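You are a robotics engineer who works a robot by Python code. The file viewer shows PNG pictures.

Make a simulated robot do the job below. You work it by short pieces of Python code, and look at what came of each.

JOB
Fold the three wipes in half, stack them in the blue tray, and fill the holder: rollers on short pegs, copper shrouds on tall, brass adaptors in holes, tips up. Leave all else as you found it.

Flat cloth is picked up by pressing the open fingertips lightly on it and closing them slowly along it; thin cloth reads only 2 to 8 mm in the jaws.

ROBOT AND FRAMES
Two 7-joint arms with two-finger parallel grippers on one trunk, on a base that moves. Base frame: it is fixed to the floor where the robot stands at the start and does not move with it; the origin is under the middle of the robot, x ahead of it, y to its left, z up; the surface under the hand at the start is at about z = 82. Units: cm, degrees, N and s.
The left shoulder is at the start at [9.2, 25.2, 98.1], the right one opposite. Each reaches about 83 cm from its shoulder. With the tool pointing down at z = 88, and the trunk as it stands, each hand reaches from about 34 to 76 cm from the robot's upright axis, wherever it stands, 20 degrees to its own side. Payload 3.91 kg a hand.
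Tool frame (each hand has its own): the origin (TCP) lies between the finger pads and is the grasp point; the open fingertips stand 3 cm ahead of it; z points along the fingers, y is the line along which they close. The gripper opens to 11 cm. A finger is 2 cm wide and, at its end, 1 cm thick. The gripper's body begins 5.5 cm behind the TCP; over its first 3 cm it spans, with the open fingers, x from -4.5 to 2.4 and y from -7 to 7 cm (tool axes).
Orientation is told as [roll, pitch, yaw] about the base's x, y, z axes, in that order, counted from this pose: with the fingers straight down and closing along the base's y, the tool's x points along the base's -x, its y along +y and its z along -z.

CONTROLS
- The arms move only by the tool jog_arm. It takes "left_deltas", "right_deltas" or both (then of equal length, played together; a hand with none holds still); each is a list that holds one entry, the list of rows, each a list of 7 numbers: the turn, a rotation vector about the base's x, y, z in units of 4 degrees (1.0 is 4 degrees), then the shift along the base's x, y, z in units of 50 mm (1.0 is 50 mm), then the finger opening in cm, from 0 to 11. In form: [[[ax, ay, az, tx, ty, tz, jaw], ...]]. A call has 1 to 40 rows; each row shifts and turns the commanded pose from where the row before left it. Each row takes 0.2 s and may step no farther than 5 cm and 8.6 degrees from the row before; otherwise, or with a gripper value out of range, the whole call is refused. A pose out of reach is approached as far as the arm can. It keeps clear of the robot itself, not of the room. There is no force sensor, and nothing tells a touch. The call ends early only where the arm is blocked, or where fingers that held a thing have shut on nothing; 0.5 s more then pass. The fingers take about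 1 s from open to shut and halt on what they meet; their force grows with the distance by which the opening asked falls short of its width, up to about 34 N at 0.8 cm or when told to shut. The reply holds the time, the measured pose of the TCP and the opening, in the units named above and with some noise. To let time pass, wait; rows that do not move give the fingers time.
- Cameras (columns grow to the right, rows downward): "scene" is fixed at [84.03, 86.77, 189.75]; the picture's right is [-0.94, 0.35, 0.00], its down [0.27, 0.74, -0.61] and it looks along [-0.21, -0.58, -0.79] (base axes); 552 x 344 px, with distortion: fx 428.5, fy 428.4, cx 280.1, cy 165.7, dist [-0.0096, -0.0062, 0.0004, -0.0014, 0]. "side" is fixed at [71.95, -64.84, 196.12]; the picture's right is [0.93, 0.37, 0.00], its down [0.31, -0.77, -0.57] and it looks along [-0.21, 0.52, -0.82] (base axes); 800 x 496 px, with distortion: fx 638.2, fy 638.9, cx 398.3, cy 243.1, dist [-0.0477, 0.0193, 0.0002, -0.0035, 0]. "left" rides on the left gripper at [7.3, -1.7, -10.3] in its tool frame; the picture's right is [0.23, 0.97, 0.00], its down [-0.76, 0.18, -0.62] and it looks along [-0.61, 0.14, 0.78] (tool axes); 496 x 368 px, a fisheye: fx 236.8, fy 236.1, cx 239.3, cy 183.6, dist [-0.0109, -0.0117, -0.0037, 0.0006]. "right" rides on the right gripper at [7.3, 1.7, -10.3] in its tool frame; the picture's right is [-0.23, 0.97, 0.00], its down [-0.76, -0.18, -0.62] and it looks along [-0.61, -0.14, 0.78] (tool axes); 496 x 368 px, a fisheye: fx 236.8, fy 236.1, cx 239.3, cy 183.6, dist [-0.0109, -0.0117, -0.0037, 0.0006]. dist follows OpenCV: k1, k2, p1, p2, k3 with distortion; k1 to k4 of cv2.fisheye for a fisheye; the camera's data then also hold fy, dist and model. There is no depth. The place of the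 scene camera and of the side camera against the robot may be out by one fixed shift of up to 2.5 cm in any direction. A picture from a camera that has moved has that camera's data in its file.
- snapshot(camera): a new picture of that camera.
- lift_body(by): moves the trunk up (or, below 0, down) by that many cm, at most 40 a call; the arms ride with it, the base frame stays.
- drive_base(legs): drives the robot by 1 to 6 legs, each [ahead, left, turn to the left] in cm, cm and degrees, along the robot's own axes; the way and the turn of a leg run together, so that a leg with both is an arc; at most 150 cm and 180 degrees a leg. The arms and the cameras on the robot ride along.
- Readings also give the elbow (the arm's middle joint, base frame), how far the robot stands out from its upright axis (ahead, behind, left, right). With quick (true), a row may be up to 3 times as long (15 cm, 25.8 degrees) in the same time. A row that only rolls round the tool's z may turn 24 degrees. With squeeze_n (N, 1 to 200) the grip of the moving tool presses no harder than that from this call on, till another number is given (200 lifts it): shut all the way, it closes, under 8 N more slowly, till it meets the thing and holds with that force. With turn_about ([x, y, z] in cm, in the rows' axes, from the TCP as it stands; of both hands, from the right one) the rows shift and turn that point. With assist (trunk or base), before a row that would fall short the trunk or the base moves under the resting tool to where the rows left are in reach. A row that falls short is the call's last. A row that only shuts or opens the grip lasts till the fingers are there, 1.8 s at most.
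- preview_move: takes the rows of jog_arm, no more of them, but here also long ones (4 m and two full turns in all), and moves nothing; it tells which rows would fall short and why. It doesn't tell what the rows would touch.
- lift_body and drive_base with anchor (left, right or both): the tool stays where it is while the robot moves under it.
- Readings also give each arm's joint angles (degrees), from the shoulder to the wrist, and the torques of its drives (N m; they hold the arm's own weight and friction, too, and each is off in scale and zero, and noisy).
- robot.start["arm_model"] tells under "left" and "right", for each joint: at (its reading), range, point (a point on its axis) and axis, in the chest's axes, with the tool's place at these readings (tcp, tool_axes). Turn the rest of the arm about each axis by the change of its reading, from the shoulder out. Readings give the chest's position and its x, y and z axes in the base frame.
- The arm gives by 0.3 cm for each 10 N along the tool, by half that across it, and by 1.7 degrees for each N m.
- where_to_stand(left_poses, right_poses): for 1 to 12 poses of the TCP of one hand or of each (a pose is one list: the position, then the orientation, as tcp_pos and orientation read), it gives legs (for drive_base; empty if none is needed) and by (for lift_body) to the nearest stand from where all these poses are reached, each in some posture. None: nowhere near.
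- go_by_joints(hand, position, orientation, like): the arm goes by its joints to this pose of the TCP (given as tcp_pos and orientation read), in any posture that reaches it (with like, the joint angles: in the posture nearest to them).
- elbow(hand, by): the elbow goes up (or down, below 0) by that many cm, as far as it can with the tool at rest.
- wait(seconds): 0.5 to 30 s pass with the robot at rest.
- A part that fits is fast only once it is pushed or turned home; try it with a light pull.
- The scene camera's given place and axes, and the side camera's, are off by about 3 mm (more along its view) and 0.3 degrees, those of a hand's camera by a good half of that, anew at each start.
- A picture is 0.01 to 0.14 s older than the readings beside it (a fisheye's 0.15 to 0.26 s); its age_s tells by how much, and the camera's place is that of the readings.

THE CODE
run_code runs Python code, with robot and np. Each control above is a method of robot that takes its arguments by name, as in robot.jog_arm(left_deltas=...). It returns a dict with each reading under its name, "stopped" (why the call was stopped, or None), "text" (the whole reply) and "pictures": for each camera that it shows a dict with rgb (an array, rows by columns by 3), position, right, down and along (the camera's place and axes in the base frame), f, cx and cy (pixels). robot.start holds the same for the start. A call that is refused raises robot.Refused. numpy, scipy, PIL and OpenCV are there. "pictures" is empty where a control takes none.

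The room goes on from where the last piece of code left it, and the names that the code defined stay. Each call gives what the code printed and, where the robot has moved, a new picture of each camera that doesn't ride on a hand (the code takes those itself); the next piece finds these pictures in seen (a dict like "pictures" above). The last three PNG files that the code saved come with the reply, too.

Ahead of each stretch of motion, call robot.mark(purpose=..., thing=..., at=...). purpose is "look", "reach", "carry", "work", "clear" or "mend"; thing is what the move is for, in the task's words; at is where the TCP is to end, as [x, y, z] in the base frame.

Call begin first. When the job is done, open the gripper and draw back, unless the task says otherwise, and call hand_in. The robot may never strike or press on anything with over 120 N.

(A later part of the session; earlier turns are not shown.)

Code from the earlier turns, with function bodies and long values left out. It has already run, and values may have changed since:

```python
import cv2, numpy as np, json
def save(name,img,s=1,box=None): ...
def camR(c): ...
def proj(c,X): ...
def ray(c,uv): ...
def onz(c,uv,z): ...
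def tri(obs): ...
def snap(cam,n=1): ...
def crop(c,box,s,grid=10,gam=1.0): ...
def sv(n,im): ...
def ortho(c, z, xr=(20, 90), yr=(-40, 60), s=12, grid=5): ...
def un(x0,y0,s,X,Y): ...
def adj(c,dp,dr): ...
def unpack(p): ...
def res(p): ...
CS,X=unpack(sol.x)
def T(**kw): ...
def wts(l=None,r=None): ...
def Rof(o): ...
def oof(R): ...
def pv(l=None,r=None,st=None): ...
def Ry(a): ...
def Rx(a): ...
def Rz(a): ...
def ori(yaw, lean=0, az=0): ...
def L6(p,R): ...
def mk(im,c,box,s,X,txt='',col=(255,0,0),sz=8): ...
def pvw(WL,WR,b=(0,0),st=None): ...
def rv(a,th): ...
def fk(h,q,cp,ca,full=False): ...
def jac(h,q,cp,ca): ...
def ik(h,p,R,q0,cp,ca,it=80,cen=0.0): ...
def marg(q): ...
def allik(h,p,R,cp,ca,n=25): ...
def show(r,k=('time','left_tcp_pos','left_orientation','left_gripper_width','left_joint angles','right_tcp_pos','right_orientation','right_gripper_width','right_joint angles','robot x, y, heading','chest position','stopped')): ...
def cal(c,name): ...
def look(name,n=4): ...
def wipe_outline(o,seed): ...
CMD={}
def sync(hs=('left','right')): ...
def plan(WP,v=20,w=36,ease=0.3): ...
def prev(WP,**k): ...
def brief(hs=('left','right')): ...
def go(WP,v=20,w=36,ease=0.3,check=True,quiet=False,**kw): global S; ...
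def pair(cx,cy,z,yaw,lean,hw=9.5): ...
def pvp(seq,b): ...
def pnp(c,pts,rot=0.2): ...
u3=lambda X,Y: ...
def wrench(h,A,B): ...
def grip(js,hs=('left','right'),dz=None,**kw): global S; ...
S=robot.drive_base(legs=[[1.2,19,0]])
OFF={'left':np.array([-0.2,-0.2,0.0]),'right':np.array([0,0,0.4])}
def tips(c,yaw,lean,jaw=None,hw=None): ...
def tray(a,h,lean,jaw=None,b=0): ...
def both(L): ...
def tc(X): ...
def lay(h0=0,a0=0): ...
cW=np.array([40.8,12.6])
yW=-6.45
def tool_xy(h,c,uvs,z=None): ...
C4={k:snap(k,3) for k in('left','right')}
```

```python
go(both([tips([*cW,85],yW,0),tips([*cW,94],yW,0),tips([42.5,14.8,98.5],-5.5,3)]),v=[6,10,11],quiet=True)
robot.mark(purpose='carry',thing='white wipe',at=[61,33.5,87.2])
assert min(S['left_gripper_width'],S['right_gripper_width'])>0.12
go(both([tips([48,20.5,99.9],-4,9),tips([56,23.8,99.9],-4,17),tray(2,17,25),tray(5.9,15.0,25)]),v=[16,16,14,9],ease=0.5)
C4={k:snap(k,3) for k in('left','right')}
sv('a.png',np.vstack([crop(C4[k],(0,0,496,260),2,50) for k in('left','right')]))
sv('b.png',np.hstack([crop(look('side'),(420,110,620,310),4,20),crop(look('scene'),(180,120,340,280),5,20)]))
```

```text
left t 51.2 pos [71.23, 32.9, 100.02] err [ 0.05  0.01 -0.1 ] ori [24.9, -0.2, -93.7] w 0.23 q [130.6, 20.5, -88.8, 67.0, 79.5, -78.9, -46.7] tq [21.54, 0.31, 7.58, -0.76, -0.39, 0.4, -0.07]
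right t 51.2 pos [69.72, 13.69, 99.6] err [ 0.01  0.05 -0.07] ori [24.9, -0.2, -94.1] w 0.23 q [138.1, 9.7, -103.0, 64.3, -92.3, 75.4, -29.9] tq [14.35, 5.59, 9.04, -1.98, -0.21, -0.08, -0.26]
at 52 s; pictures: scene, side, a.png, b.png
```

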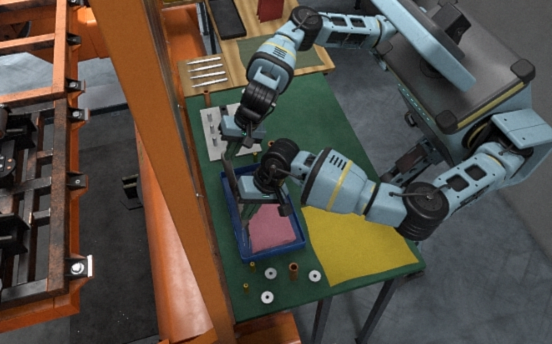

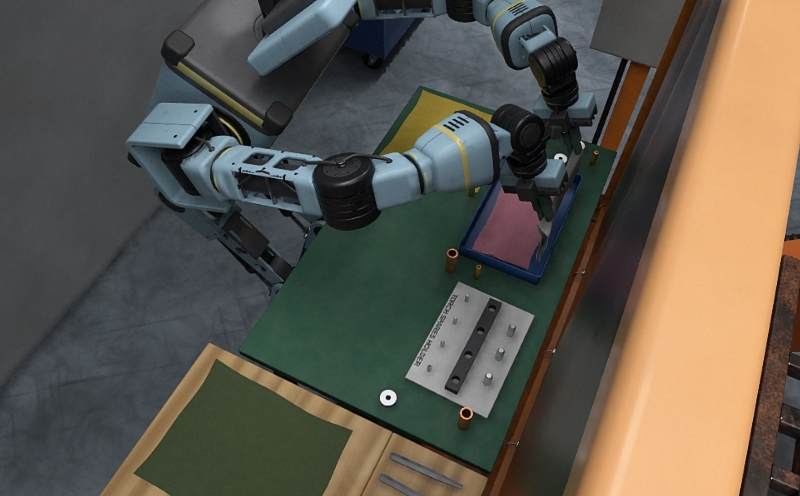

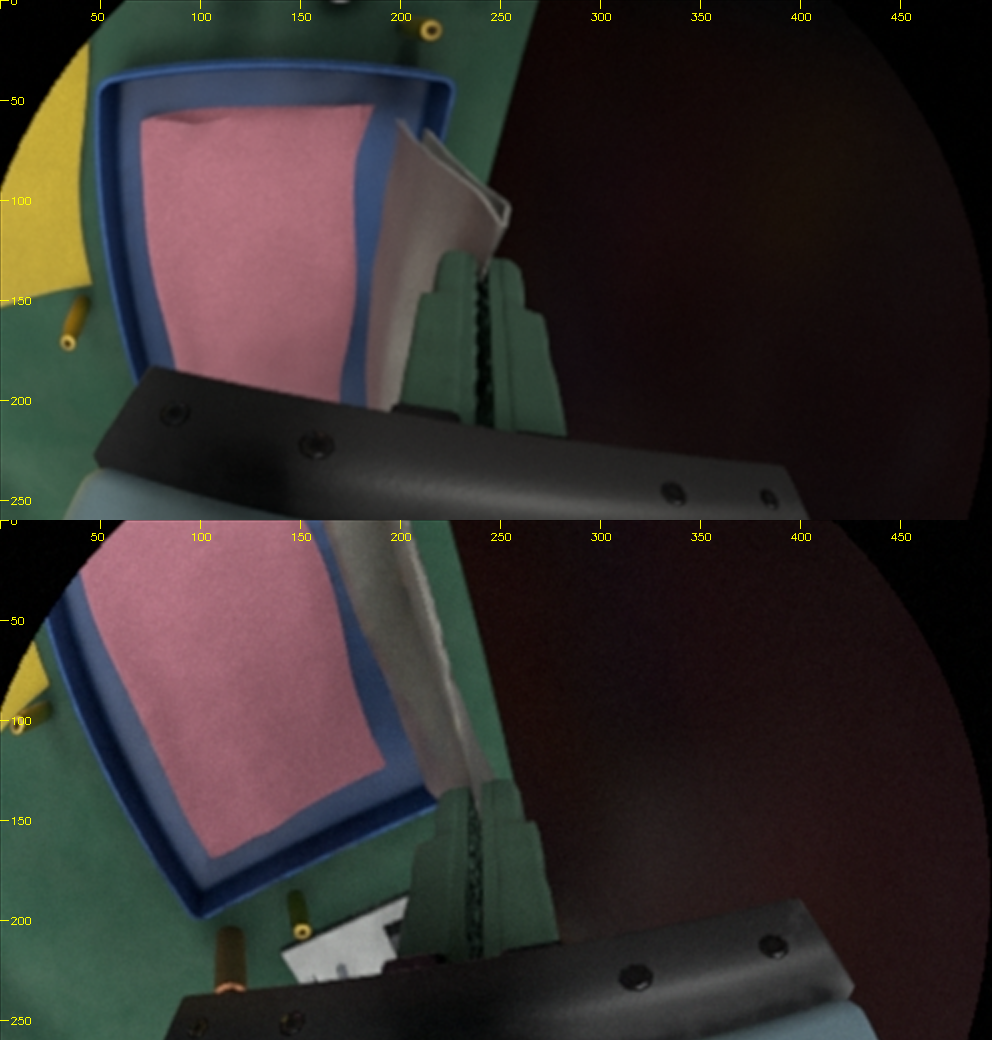

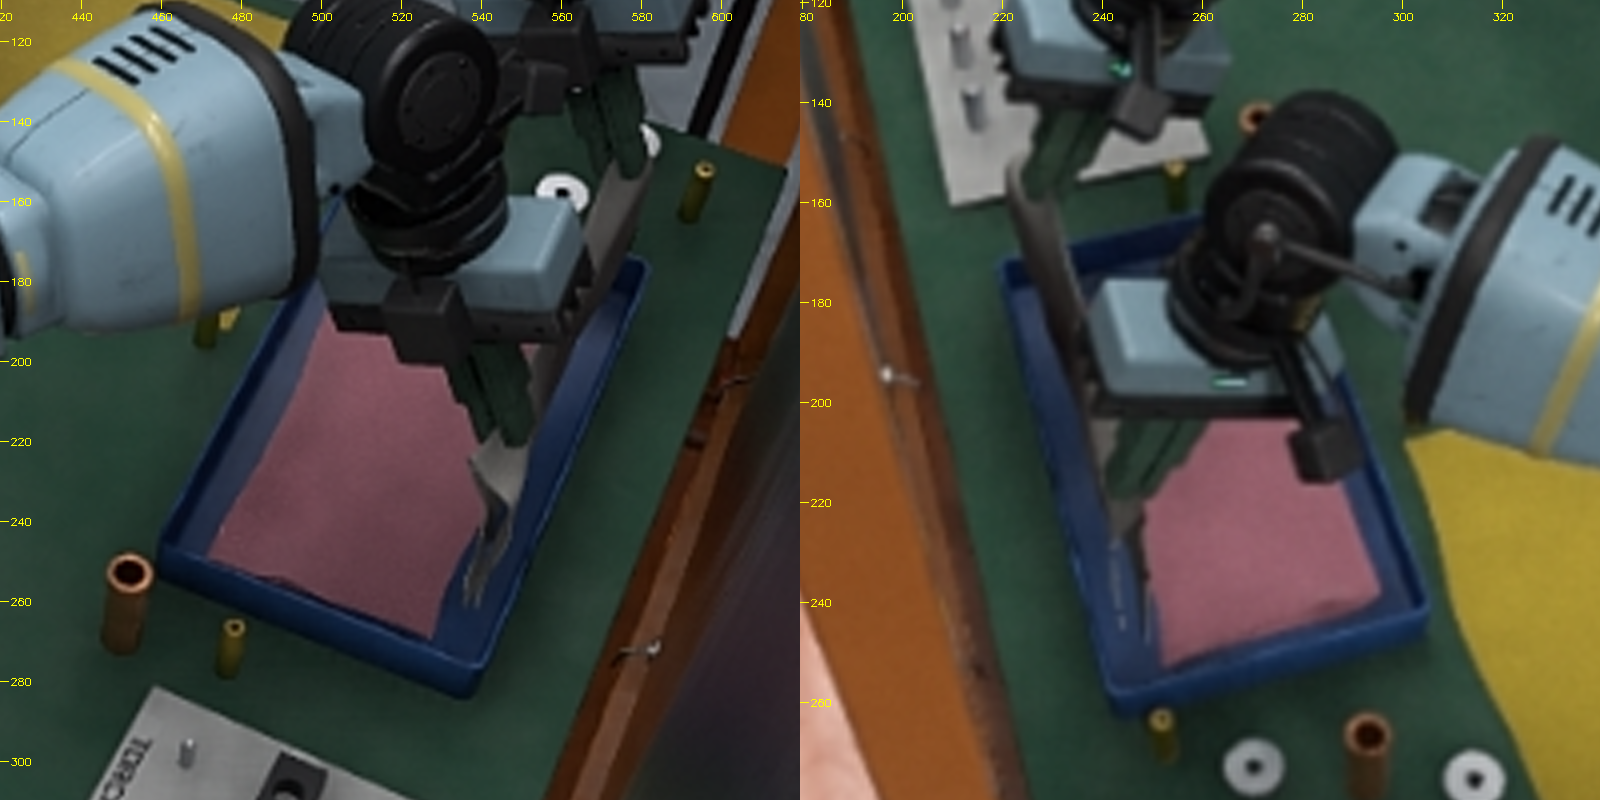

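```python
def lay2(h0):
    return both([tray(a,h0+h,l) for a,h,l in((5.2,12.4,25),(4.5,11.2,25),(3.0,9.9,25),(1.0,7.9,25),(-1.6,5.0,24),(-3.7,2.4,23),(-4.4,1.4,22))])
go(lay2(0.5),v=[5,5,7,8,8,7,5])
C4={k:snap(k,3) for k in('left','right')}
sv('a.png',np.vstack([crop(C4[k],(0,0,496,260),2,50) for k in('left','right')]))
sv('b.png',np.hstack([crop(look('side'),(420,110,620,310),4,20),crop(look('scene'),(180,120,340,280),5,20)]))
```

```text
left t 55.3 pos [61.03, 33.57, 87.04] err [-0.02 -0.03 -0.04] ori [22.0, -0.2, -93.8] w 0.23 q [120.7, 33.1, -94.5, 97.4, 69.3, -74.6, -26.4] tq [17.29, 0.67, 7.61, -0.63, -0.3, 0.21, -0.12]
right t 55.3 pos [59.56, 14.31, 86.58] err [-0.02 -0.04 -0.05] ori [22.0, -0.1, -94.0] w 0.23 q [131.3, 16.7, -109.3, 92.7, -103.8, 70.1, -5.2] tq [12.84, 5.11, 10.4, -1.25, -0.05, 0.06, -0.38]
at 56 s; pictures: scene, side, a.png, b.png
```

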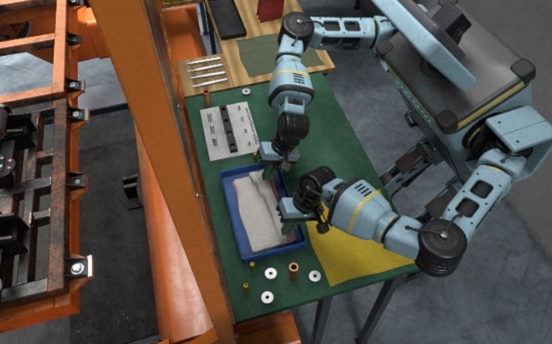

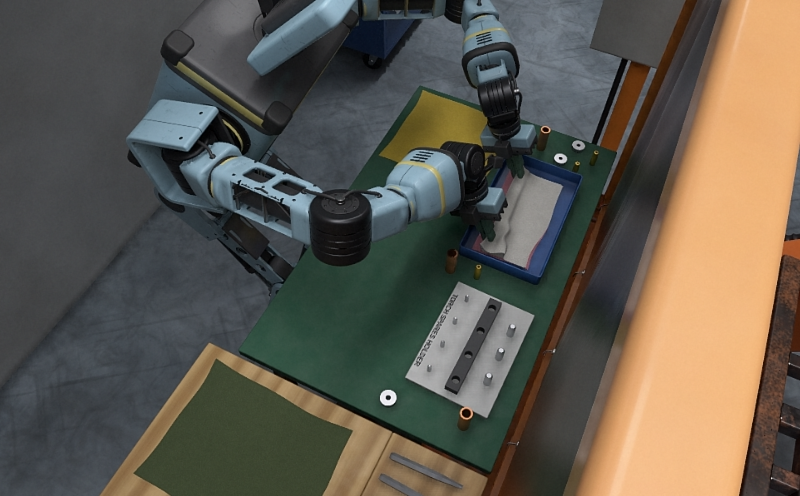

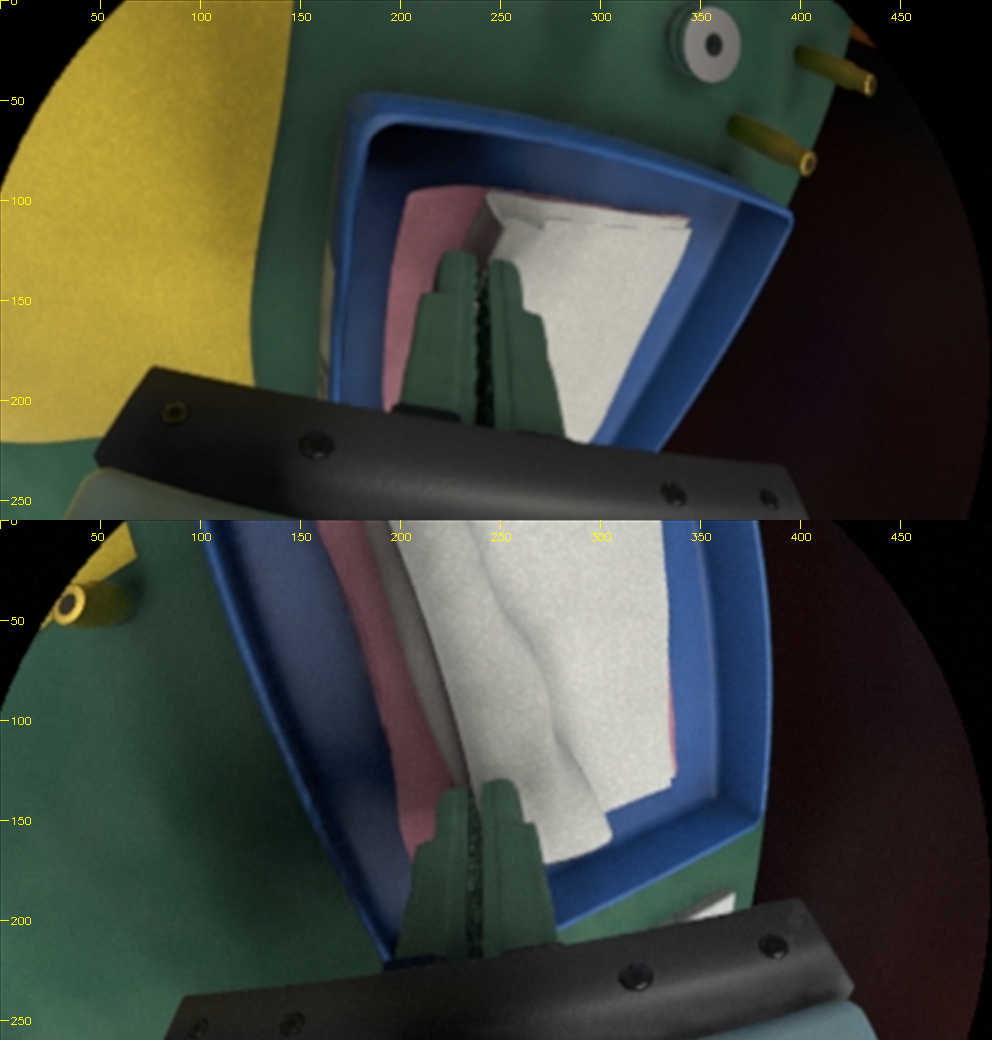

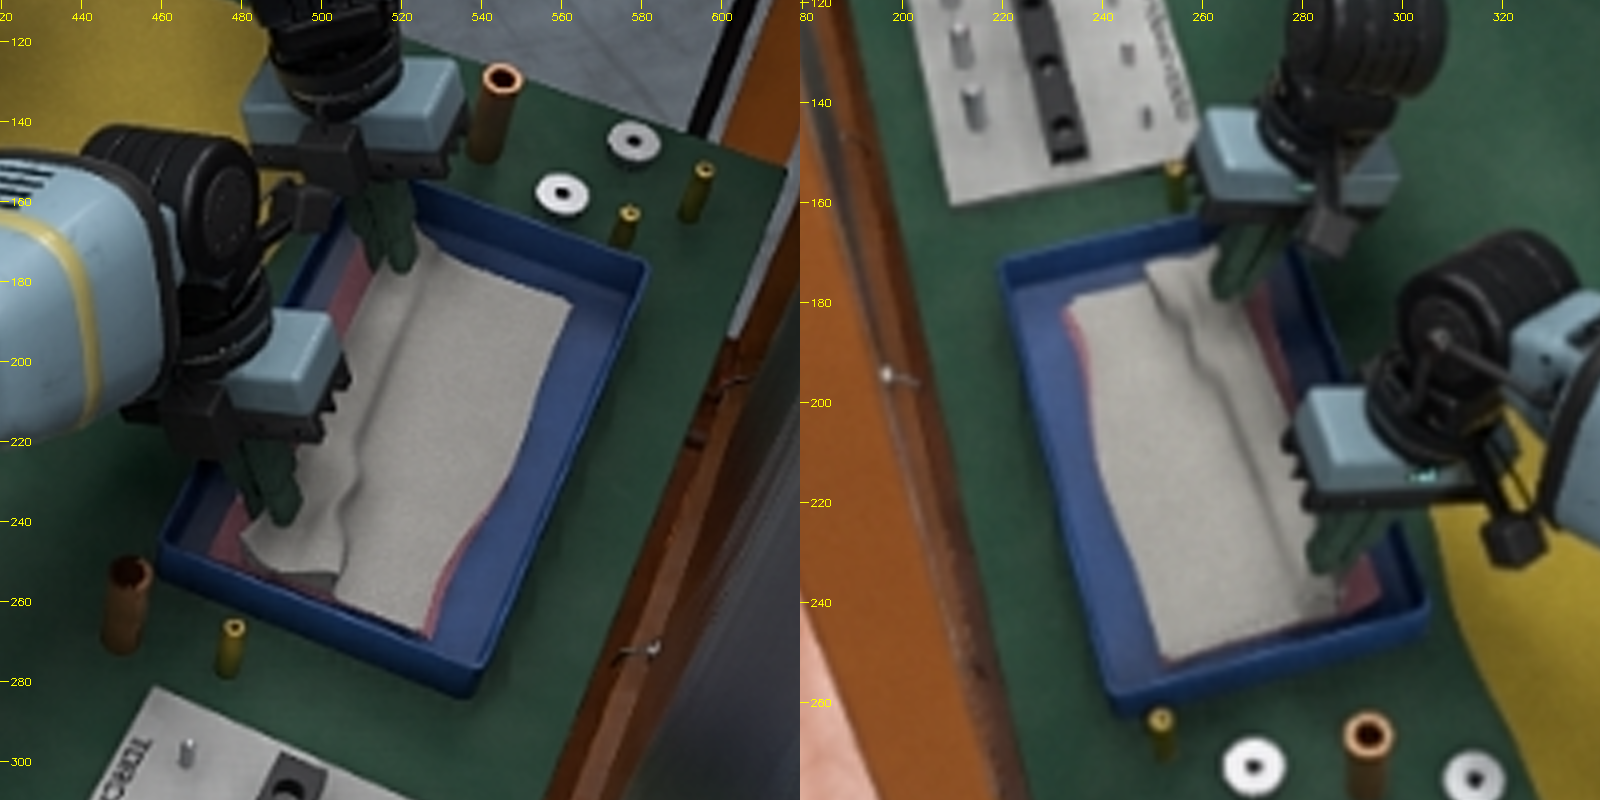

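```python
robot.mark(purpose='clear',thing='white wipe',at=[59.5,33.5,93])
go(both([tray(-5.0,1.95,22,0),tray(-5.05,2.2,22,1.2),tray(-5.1,2.6,22,2.1),tray(-5.3,4.8,21,2.4),tray(-6.4,8.0,17,3.5)]),v=[2,1.2,1.5,6,12])
sv('b.png',np.hstack([crop(look('side'),(420,110,620,310),4,20),crop(look('scene'),(180,120,340,280),5,20)]))
```

```text
left t 57.7 pos [59.33, 33.68, 93.14] err [ 0.03 -0.04 -0.13] ori [16.9, 0.0, -93.8] w 3.5 q [127.3, 33.2, -91.8, 97.6, 80.4, -82.4, -29.1] tq [19.46, 0.39, 8.84, -0.7, -0.19, 0.07, -0.06]
right t 57.7 pos [57.87, 14.43, 92.71] err [ 0.04 -0.04 -0.11] ori [17.0, 0.0, -94.1] w 3.52 q [136.9, 17.9, -104.7, 93.3, -92.6, 76.3, -9.6] tq [13.01, 5.21, 10.95, -0.86, 0.18, 0.15, -0.23]
at 58 s; pictures: scene, side, b.png
```

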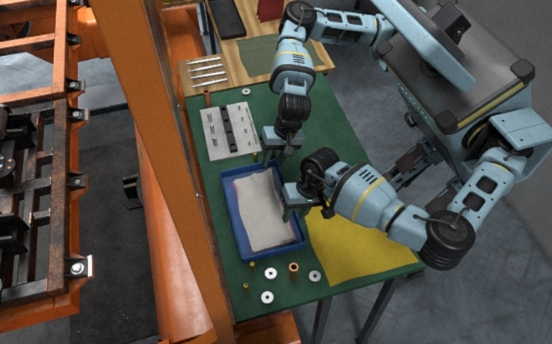

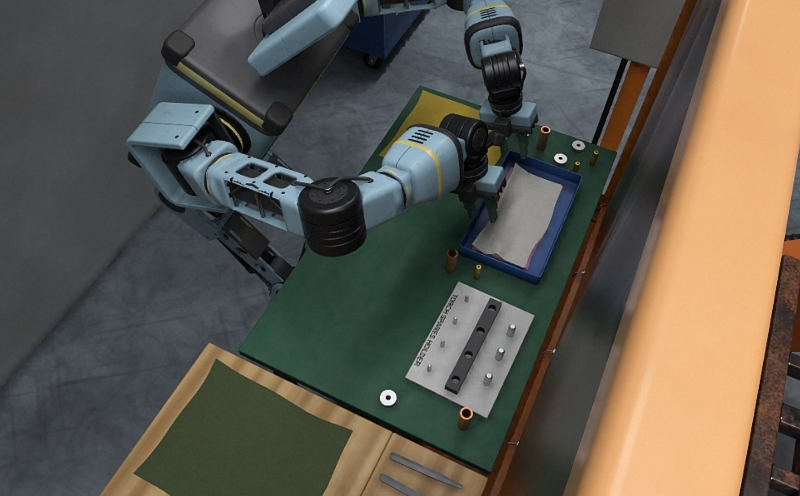

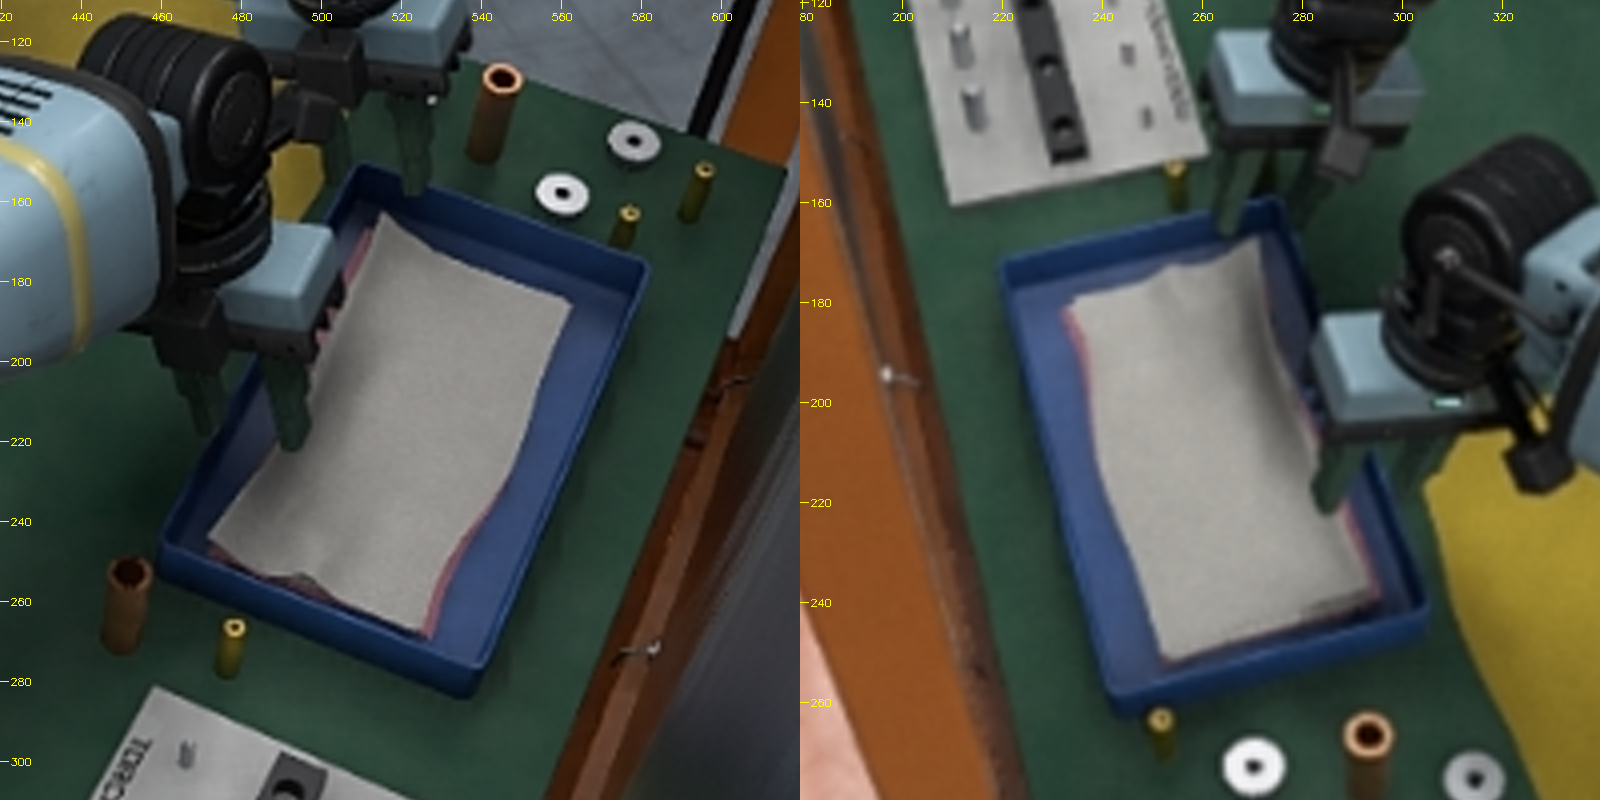

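```python
cY=np.array([42.55,39.75]); yY=-3.2
robot.mark(purpose='reach',thing='yellow wipe',at=[43.2,49.5,85.05])
go(both([tips([50.5,31,90.2],-4,8,4.5),tips([43.6,38.8,87],yY,0,4.5),tips([*cY,83.4],yY,0,4.5),tips([*cY,82.05],yY,0,4.5)]),v=[16,16,10,3])
C4={k:snap(k,3) for k in('left','right')}
sv('a.png',np.vstack([crop(C4[k],(0,0,496,260),3,50) for k in('left','right')]))
sv('b.png',np.hstack([crop(look('side'),(420,110,620,310),4,20),crop(look('scene'),(180,120,340,280),5,20)]))
```

```text
left t 60.6 pos [43.25, 49.51, 85.29] err [ 0.02 -0.03  0.24] ori [0.3, 0.0, -93.3] w 4.3 q [119.7, 66.3, -94.8, 124.0, 85.7, -85.0, -35.9] tq [9.34, 0.68, 4.64, 0.27, 0.16, 0.01, -0.03]
right t 60.6 pos [42.07, 30.22, 84.73] err [ 0.05 -0.04  0.13] ori [0.0, 0.2, -93.0] w 4.3 q [128.2, -5.4, -103.9, 90.4, -83.0, 75.4, 7.6] tq [9.83, 4.34, 8.83, -0.26, 0.35, -0.07, -0.32]
at 61 s; pictures: scene, side, a.png, b.png
```

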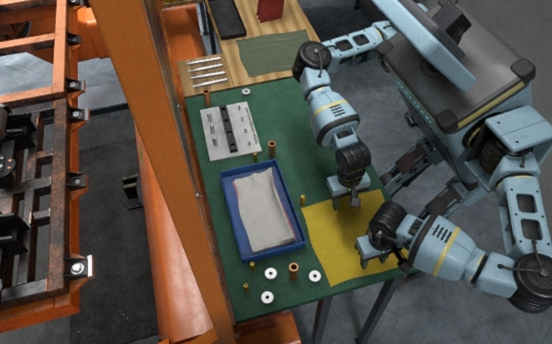

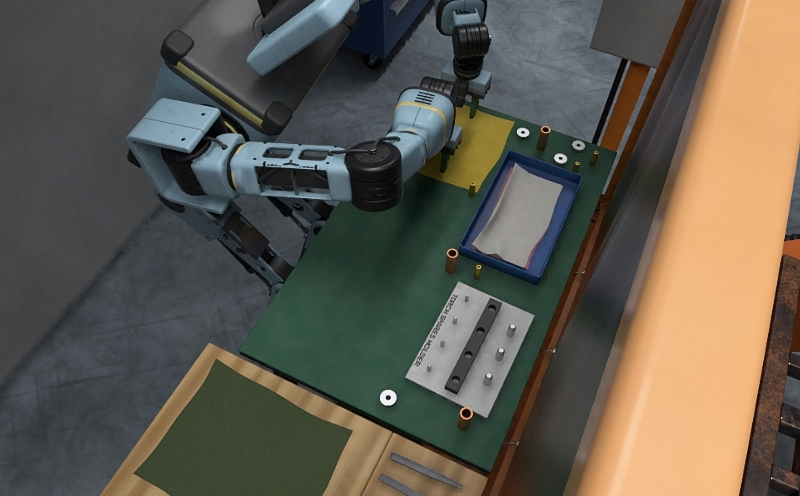

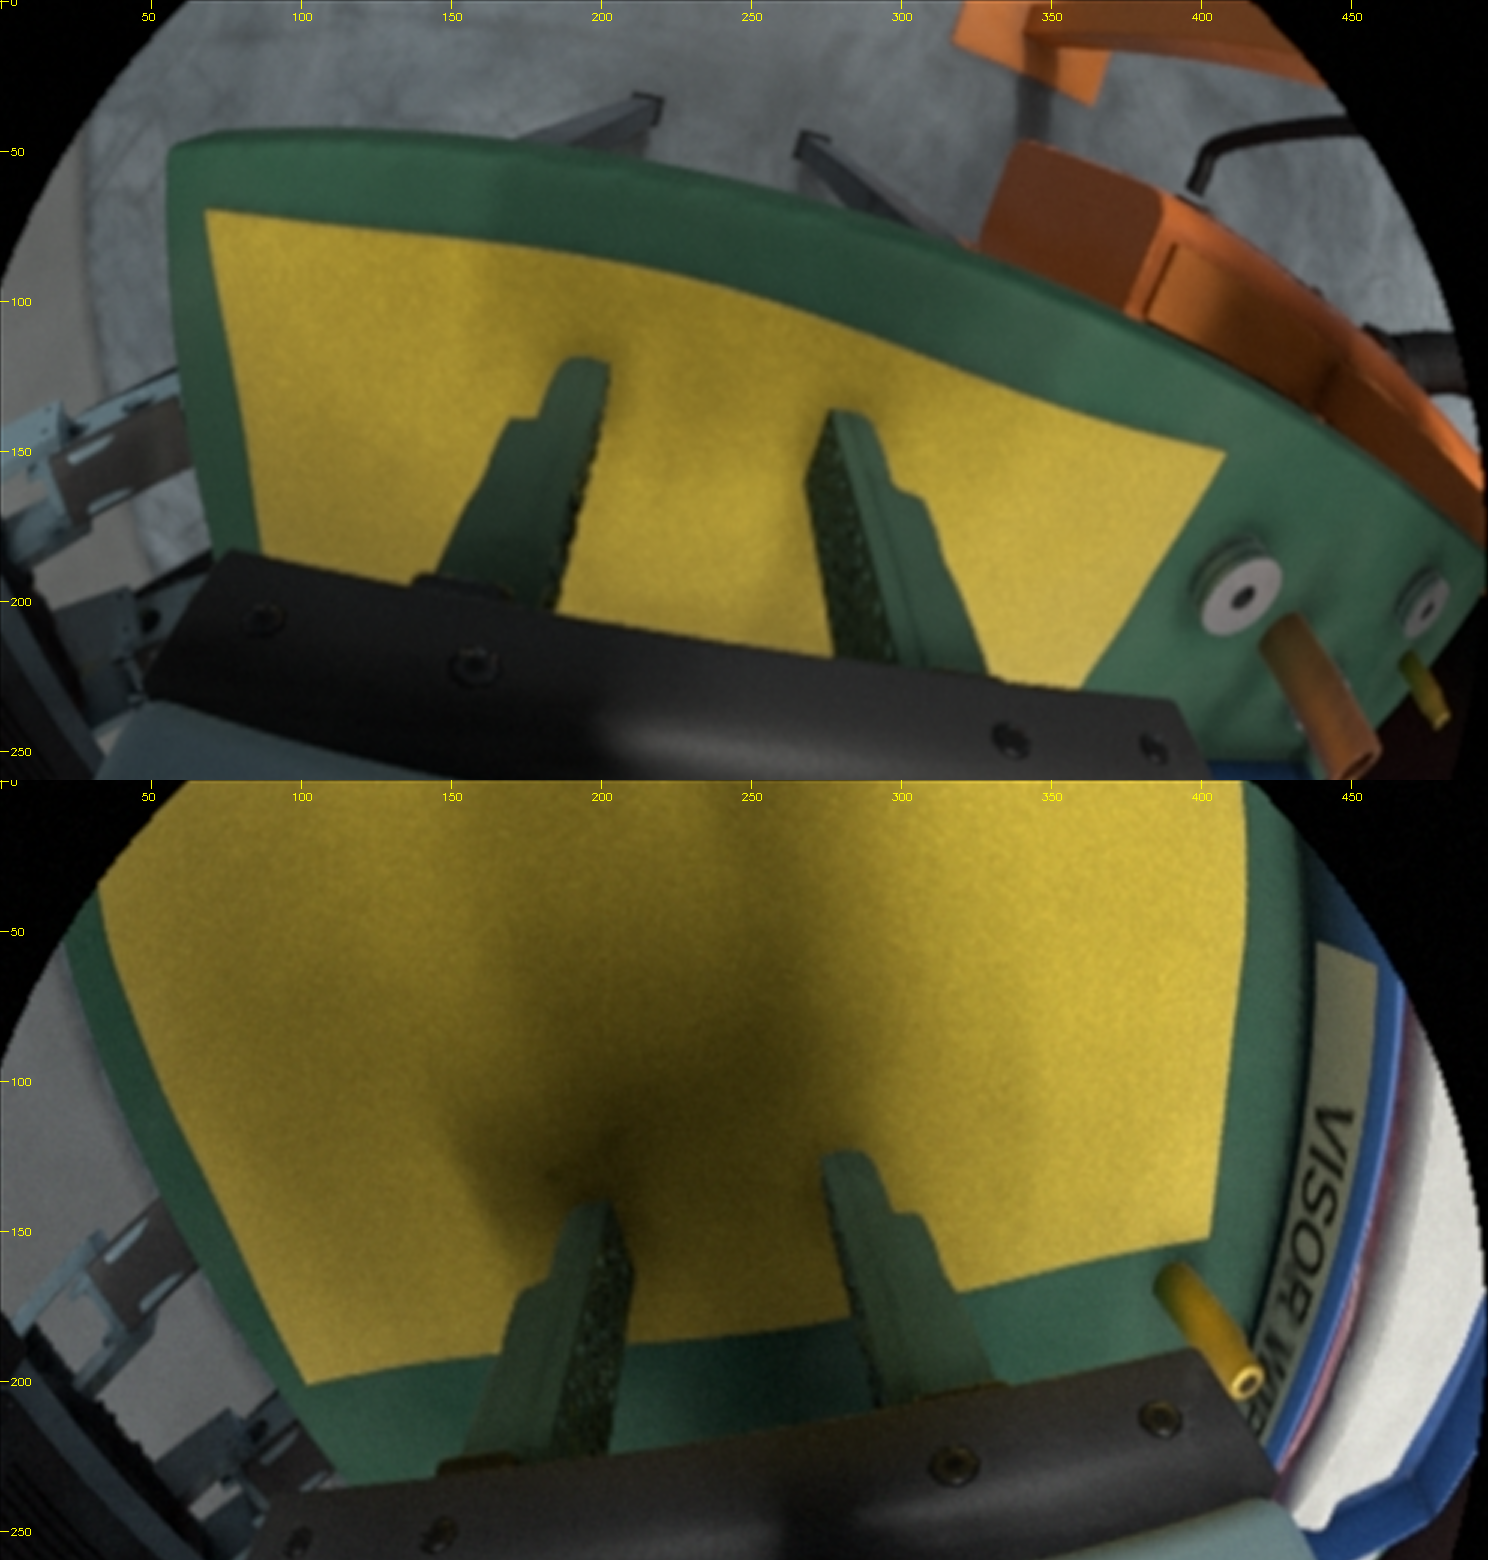

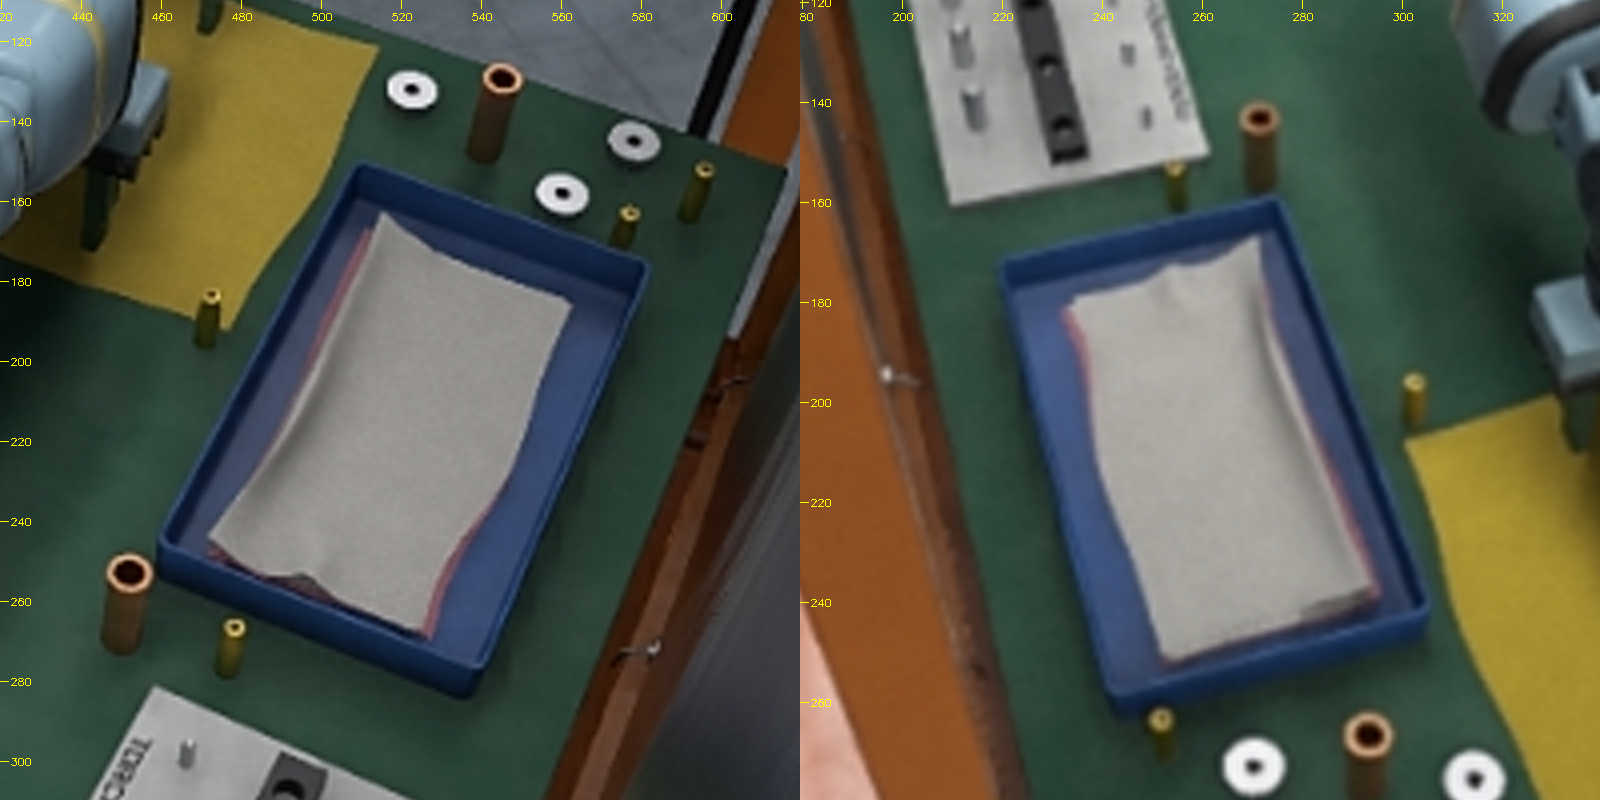

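```python
def t2(a,b):
    X,e=tri([(CS['side'],un(420,110,4,*a)),(CS['scene'],un(180,120,5,b[0]-800,b[1]))]); return tc(X)[0],e
print('w fold L',t2((383,212),(1371,586)));print('w fold R',t2((208,538),(1257,237)))
print('w far L',t2((572,305),(1167,661)));print('w far R',t2((423,633),(1071,299)));print('p far R',t2((431,638),(1061,309)));print('p fold L',t2((367,229),(1381,594)))
print(tool_xy('left',C4['left'],[u3(205,209),u3(1226,453)]),tool_xy('right',C4['right'],[u3(306,605),u3(1210,458)]))
robot.mark(purpose='work',thing='yellow wipe',at=[45,47,102])
grip([3.8,3.3,2.8,2.3,1.8,1.3,0.7,0,0])
C4={k:snap(k,3) for k in('left','right')}
sv('a.png',np.vstack([crop(C4[k],(0,0,496,260),3,50) for k in('left','right')]))
```

```text
w fold L (array([-6.25, 12.2 ,  2.4 ]), [array([-0.1, -0. ]), array([-0.1,  0. ])])
w fold R (array([ -6.85, -12.9 ,   2.07]), [array([-0.3, -0.2]), array([-0.2,  0.1])])
w far L (array([ 5.42, 12.31,  0.26]), [array([-0.5, -0.2]), array([-0.4,  0.1])])
w far R (array([  5.12, -12.57,   0.68]), [array([-0.7, -0.3]), array([-0.5,  0.1])])
p far R (array([  5.7 , -12.37,   0.2 ]), [array([-0.1, -0.1]), array([-0.1,  0. ])])
p fold L (array([-6.92, 12.01,  0.79]), [array([-0.1, -0.1]), array([-0.1,  0. ])])
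[[  3.63 -12.47]
 [  3.03  13.13]] [[ -2.46 -13.14]
 [ -3.12  12.64]]
left t 64.2 pos [43.28, 49.49, 85.33] err [ 0.05 -0.05  0.28] ori [0.5, -0.1, -93.2] w 0.6 q [119.6, 66.4, -94.6, 124.3, 85.6, -84.9, -35.6] tq [11.42, 0.72, 7.12, -0.29, 0.03, -0.07, -0.13]
right t 64.2 pos [42.08, 30.3, 84.77] err [0.06 0.04 0.17] ori [0.0, 0.1, -93.2] w 0.6 q [128.3, -5.5, -103.8, 90.3, -82.9, 75.5, 7.7] tq [10.54, 5.86, 9.99, -0.81, 0.32, 0.18, -0.25]
STOPPED stopped in row 7 (left hand): the held thing left the tool; the commanded pose is now the measured one
at 64 s; pictures: scene, side, a.png
```

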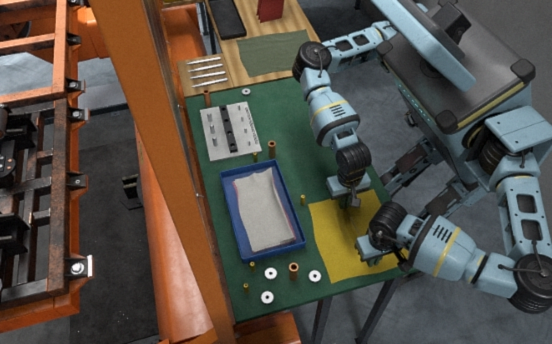

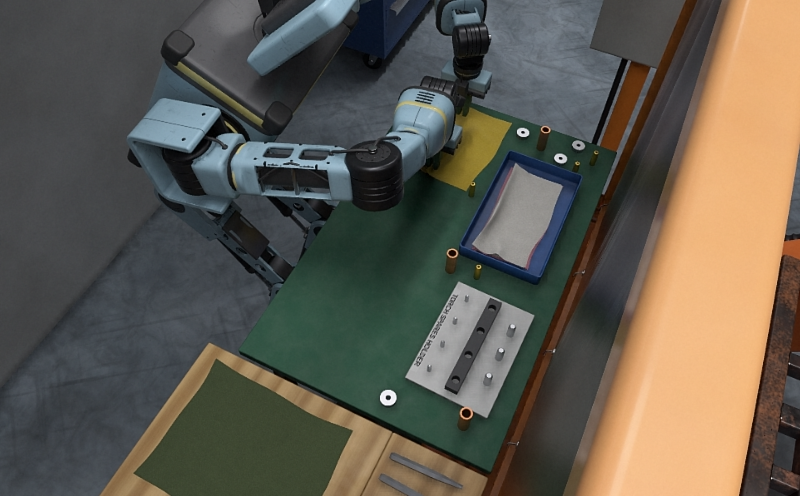

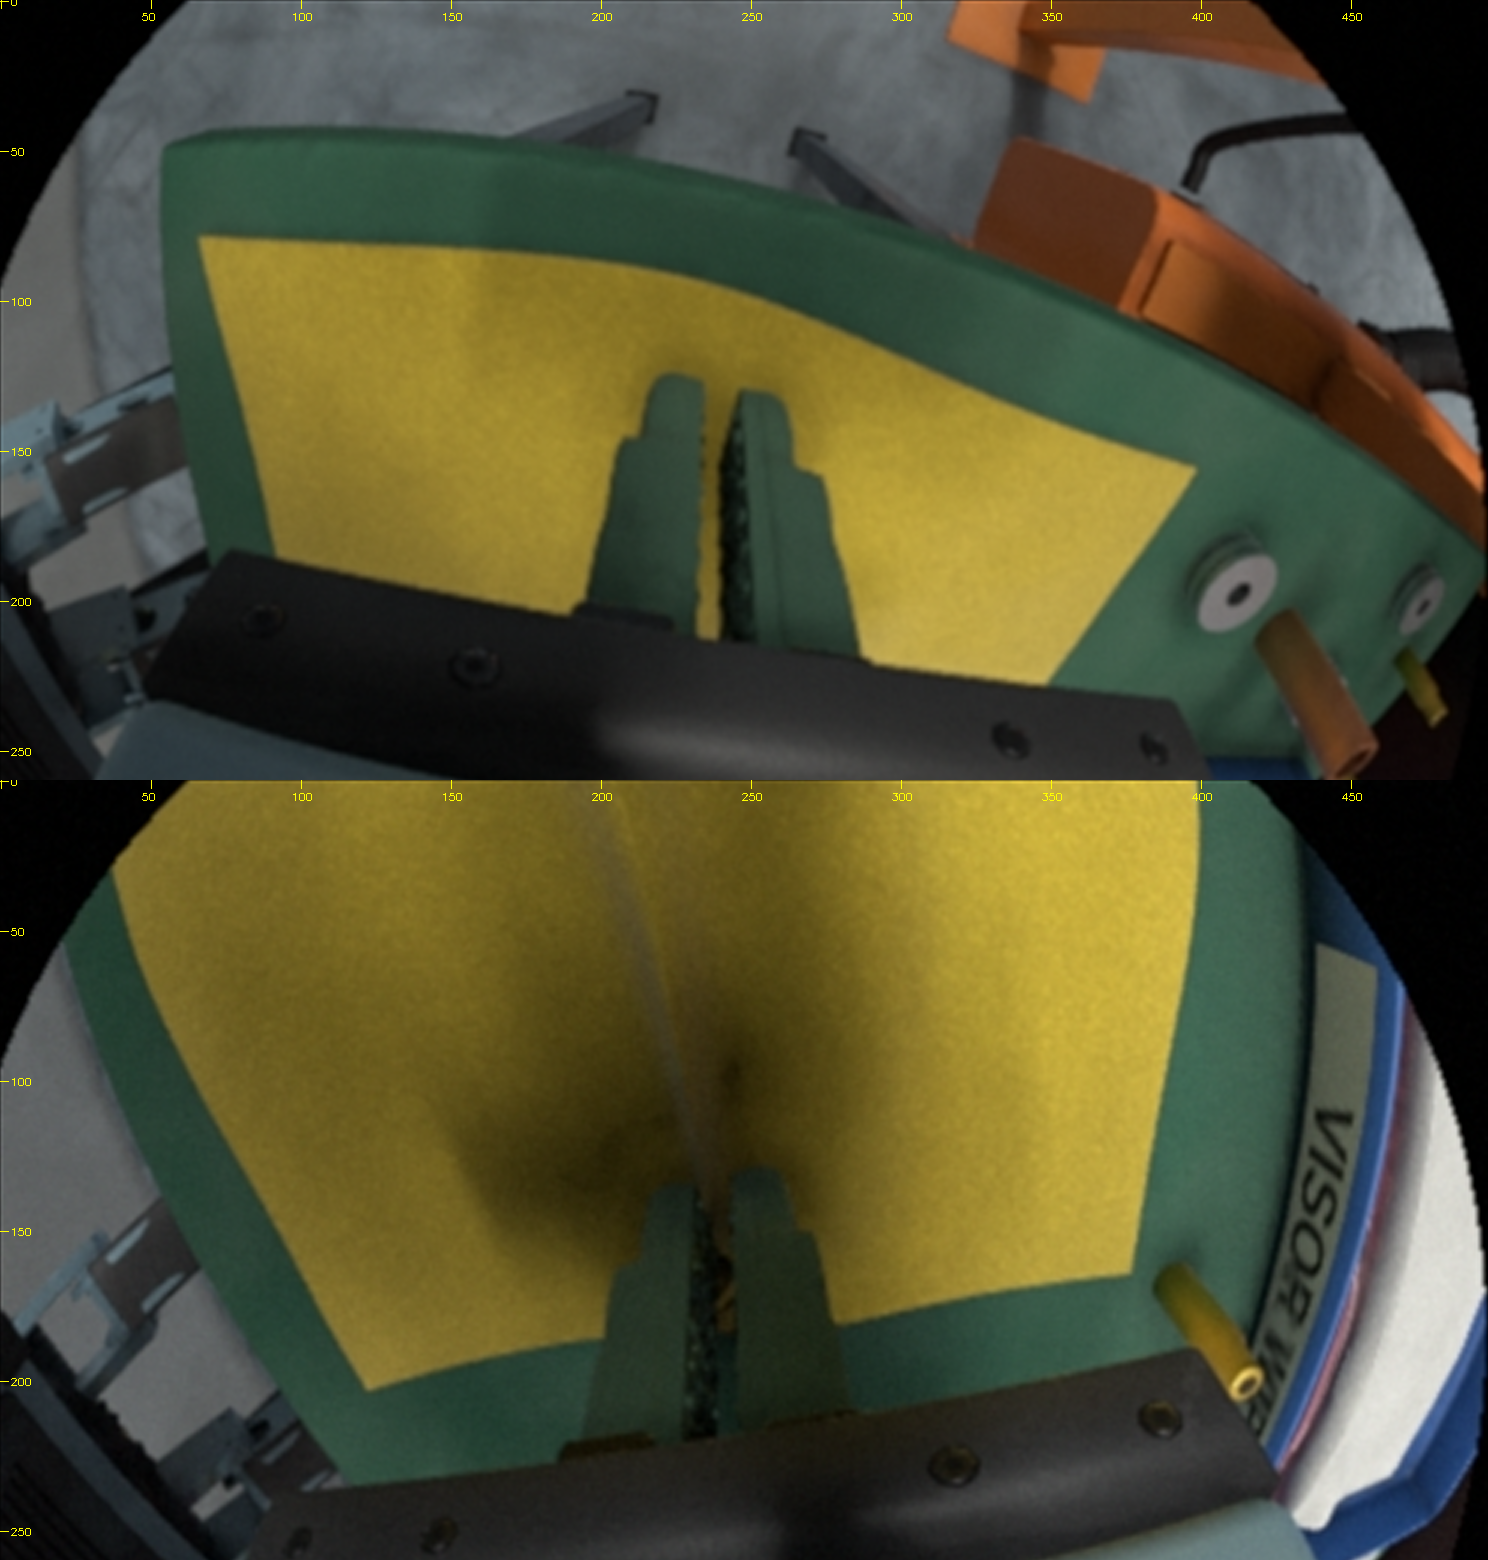

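```python
sync(); CMD['left'][2]=CMD['right'][2]=0.6
print(tool_xy('left',C4['left'],[u3(199,236),u3(1197,467)]),tool_xy('right',C4['right'],[u3(367,611),u3(1132,493)]))
sv('a.png',crop(look('scene',6),(290,170,430,300),8,20))
sv('b.png',np.vstack([crop(snap(k,6),(160,0,330,220),4,20,0.7) for k in('left',)]))
sv('c.png',crop(look('side',6),(400,80,540,210),8,20))
```

```text
[[  3.   -12.6 ]
 [  2.34  12.42]] [[ -3.1  -11.06]
 [ -3.77  10.14]]
at 64 s; pictures: a.png, b.png, c.png
```

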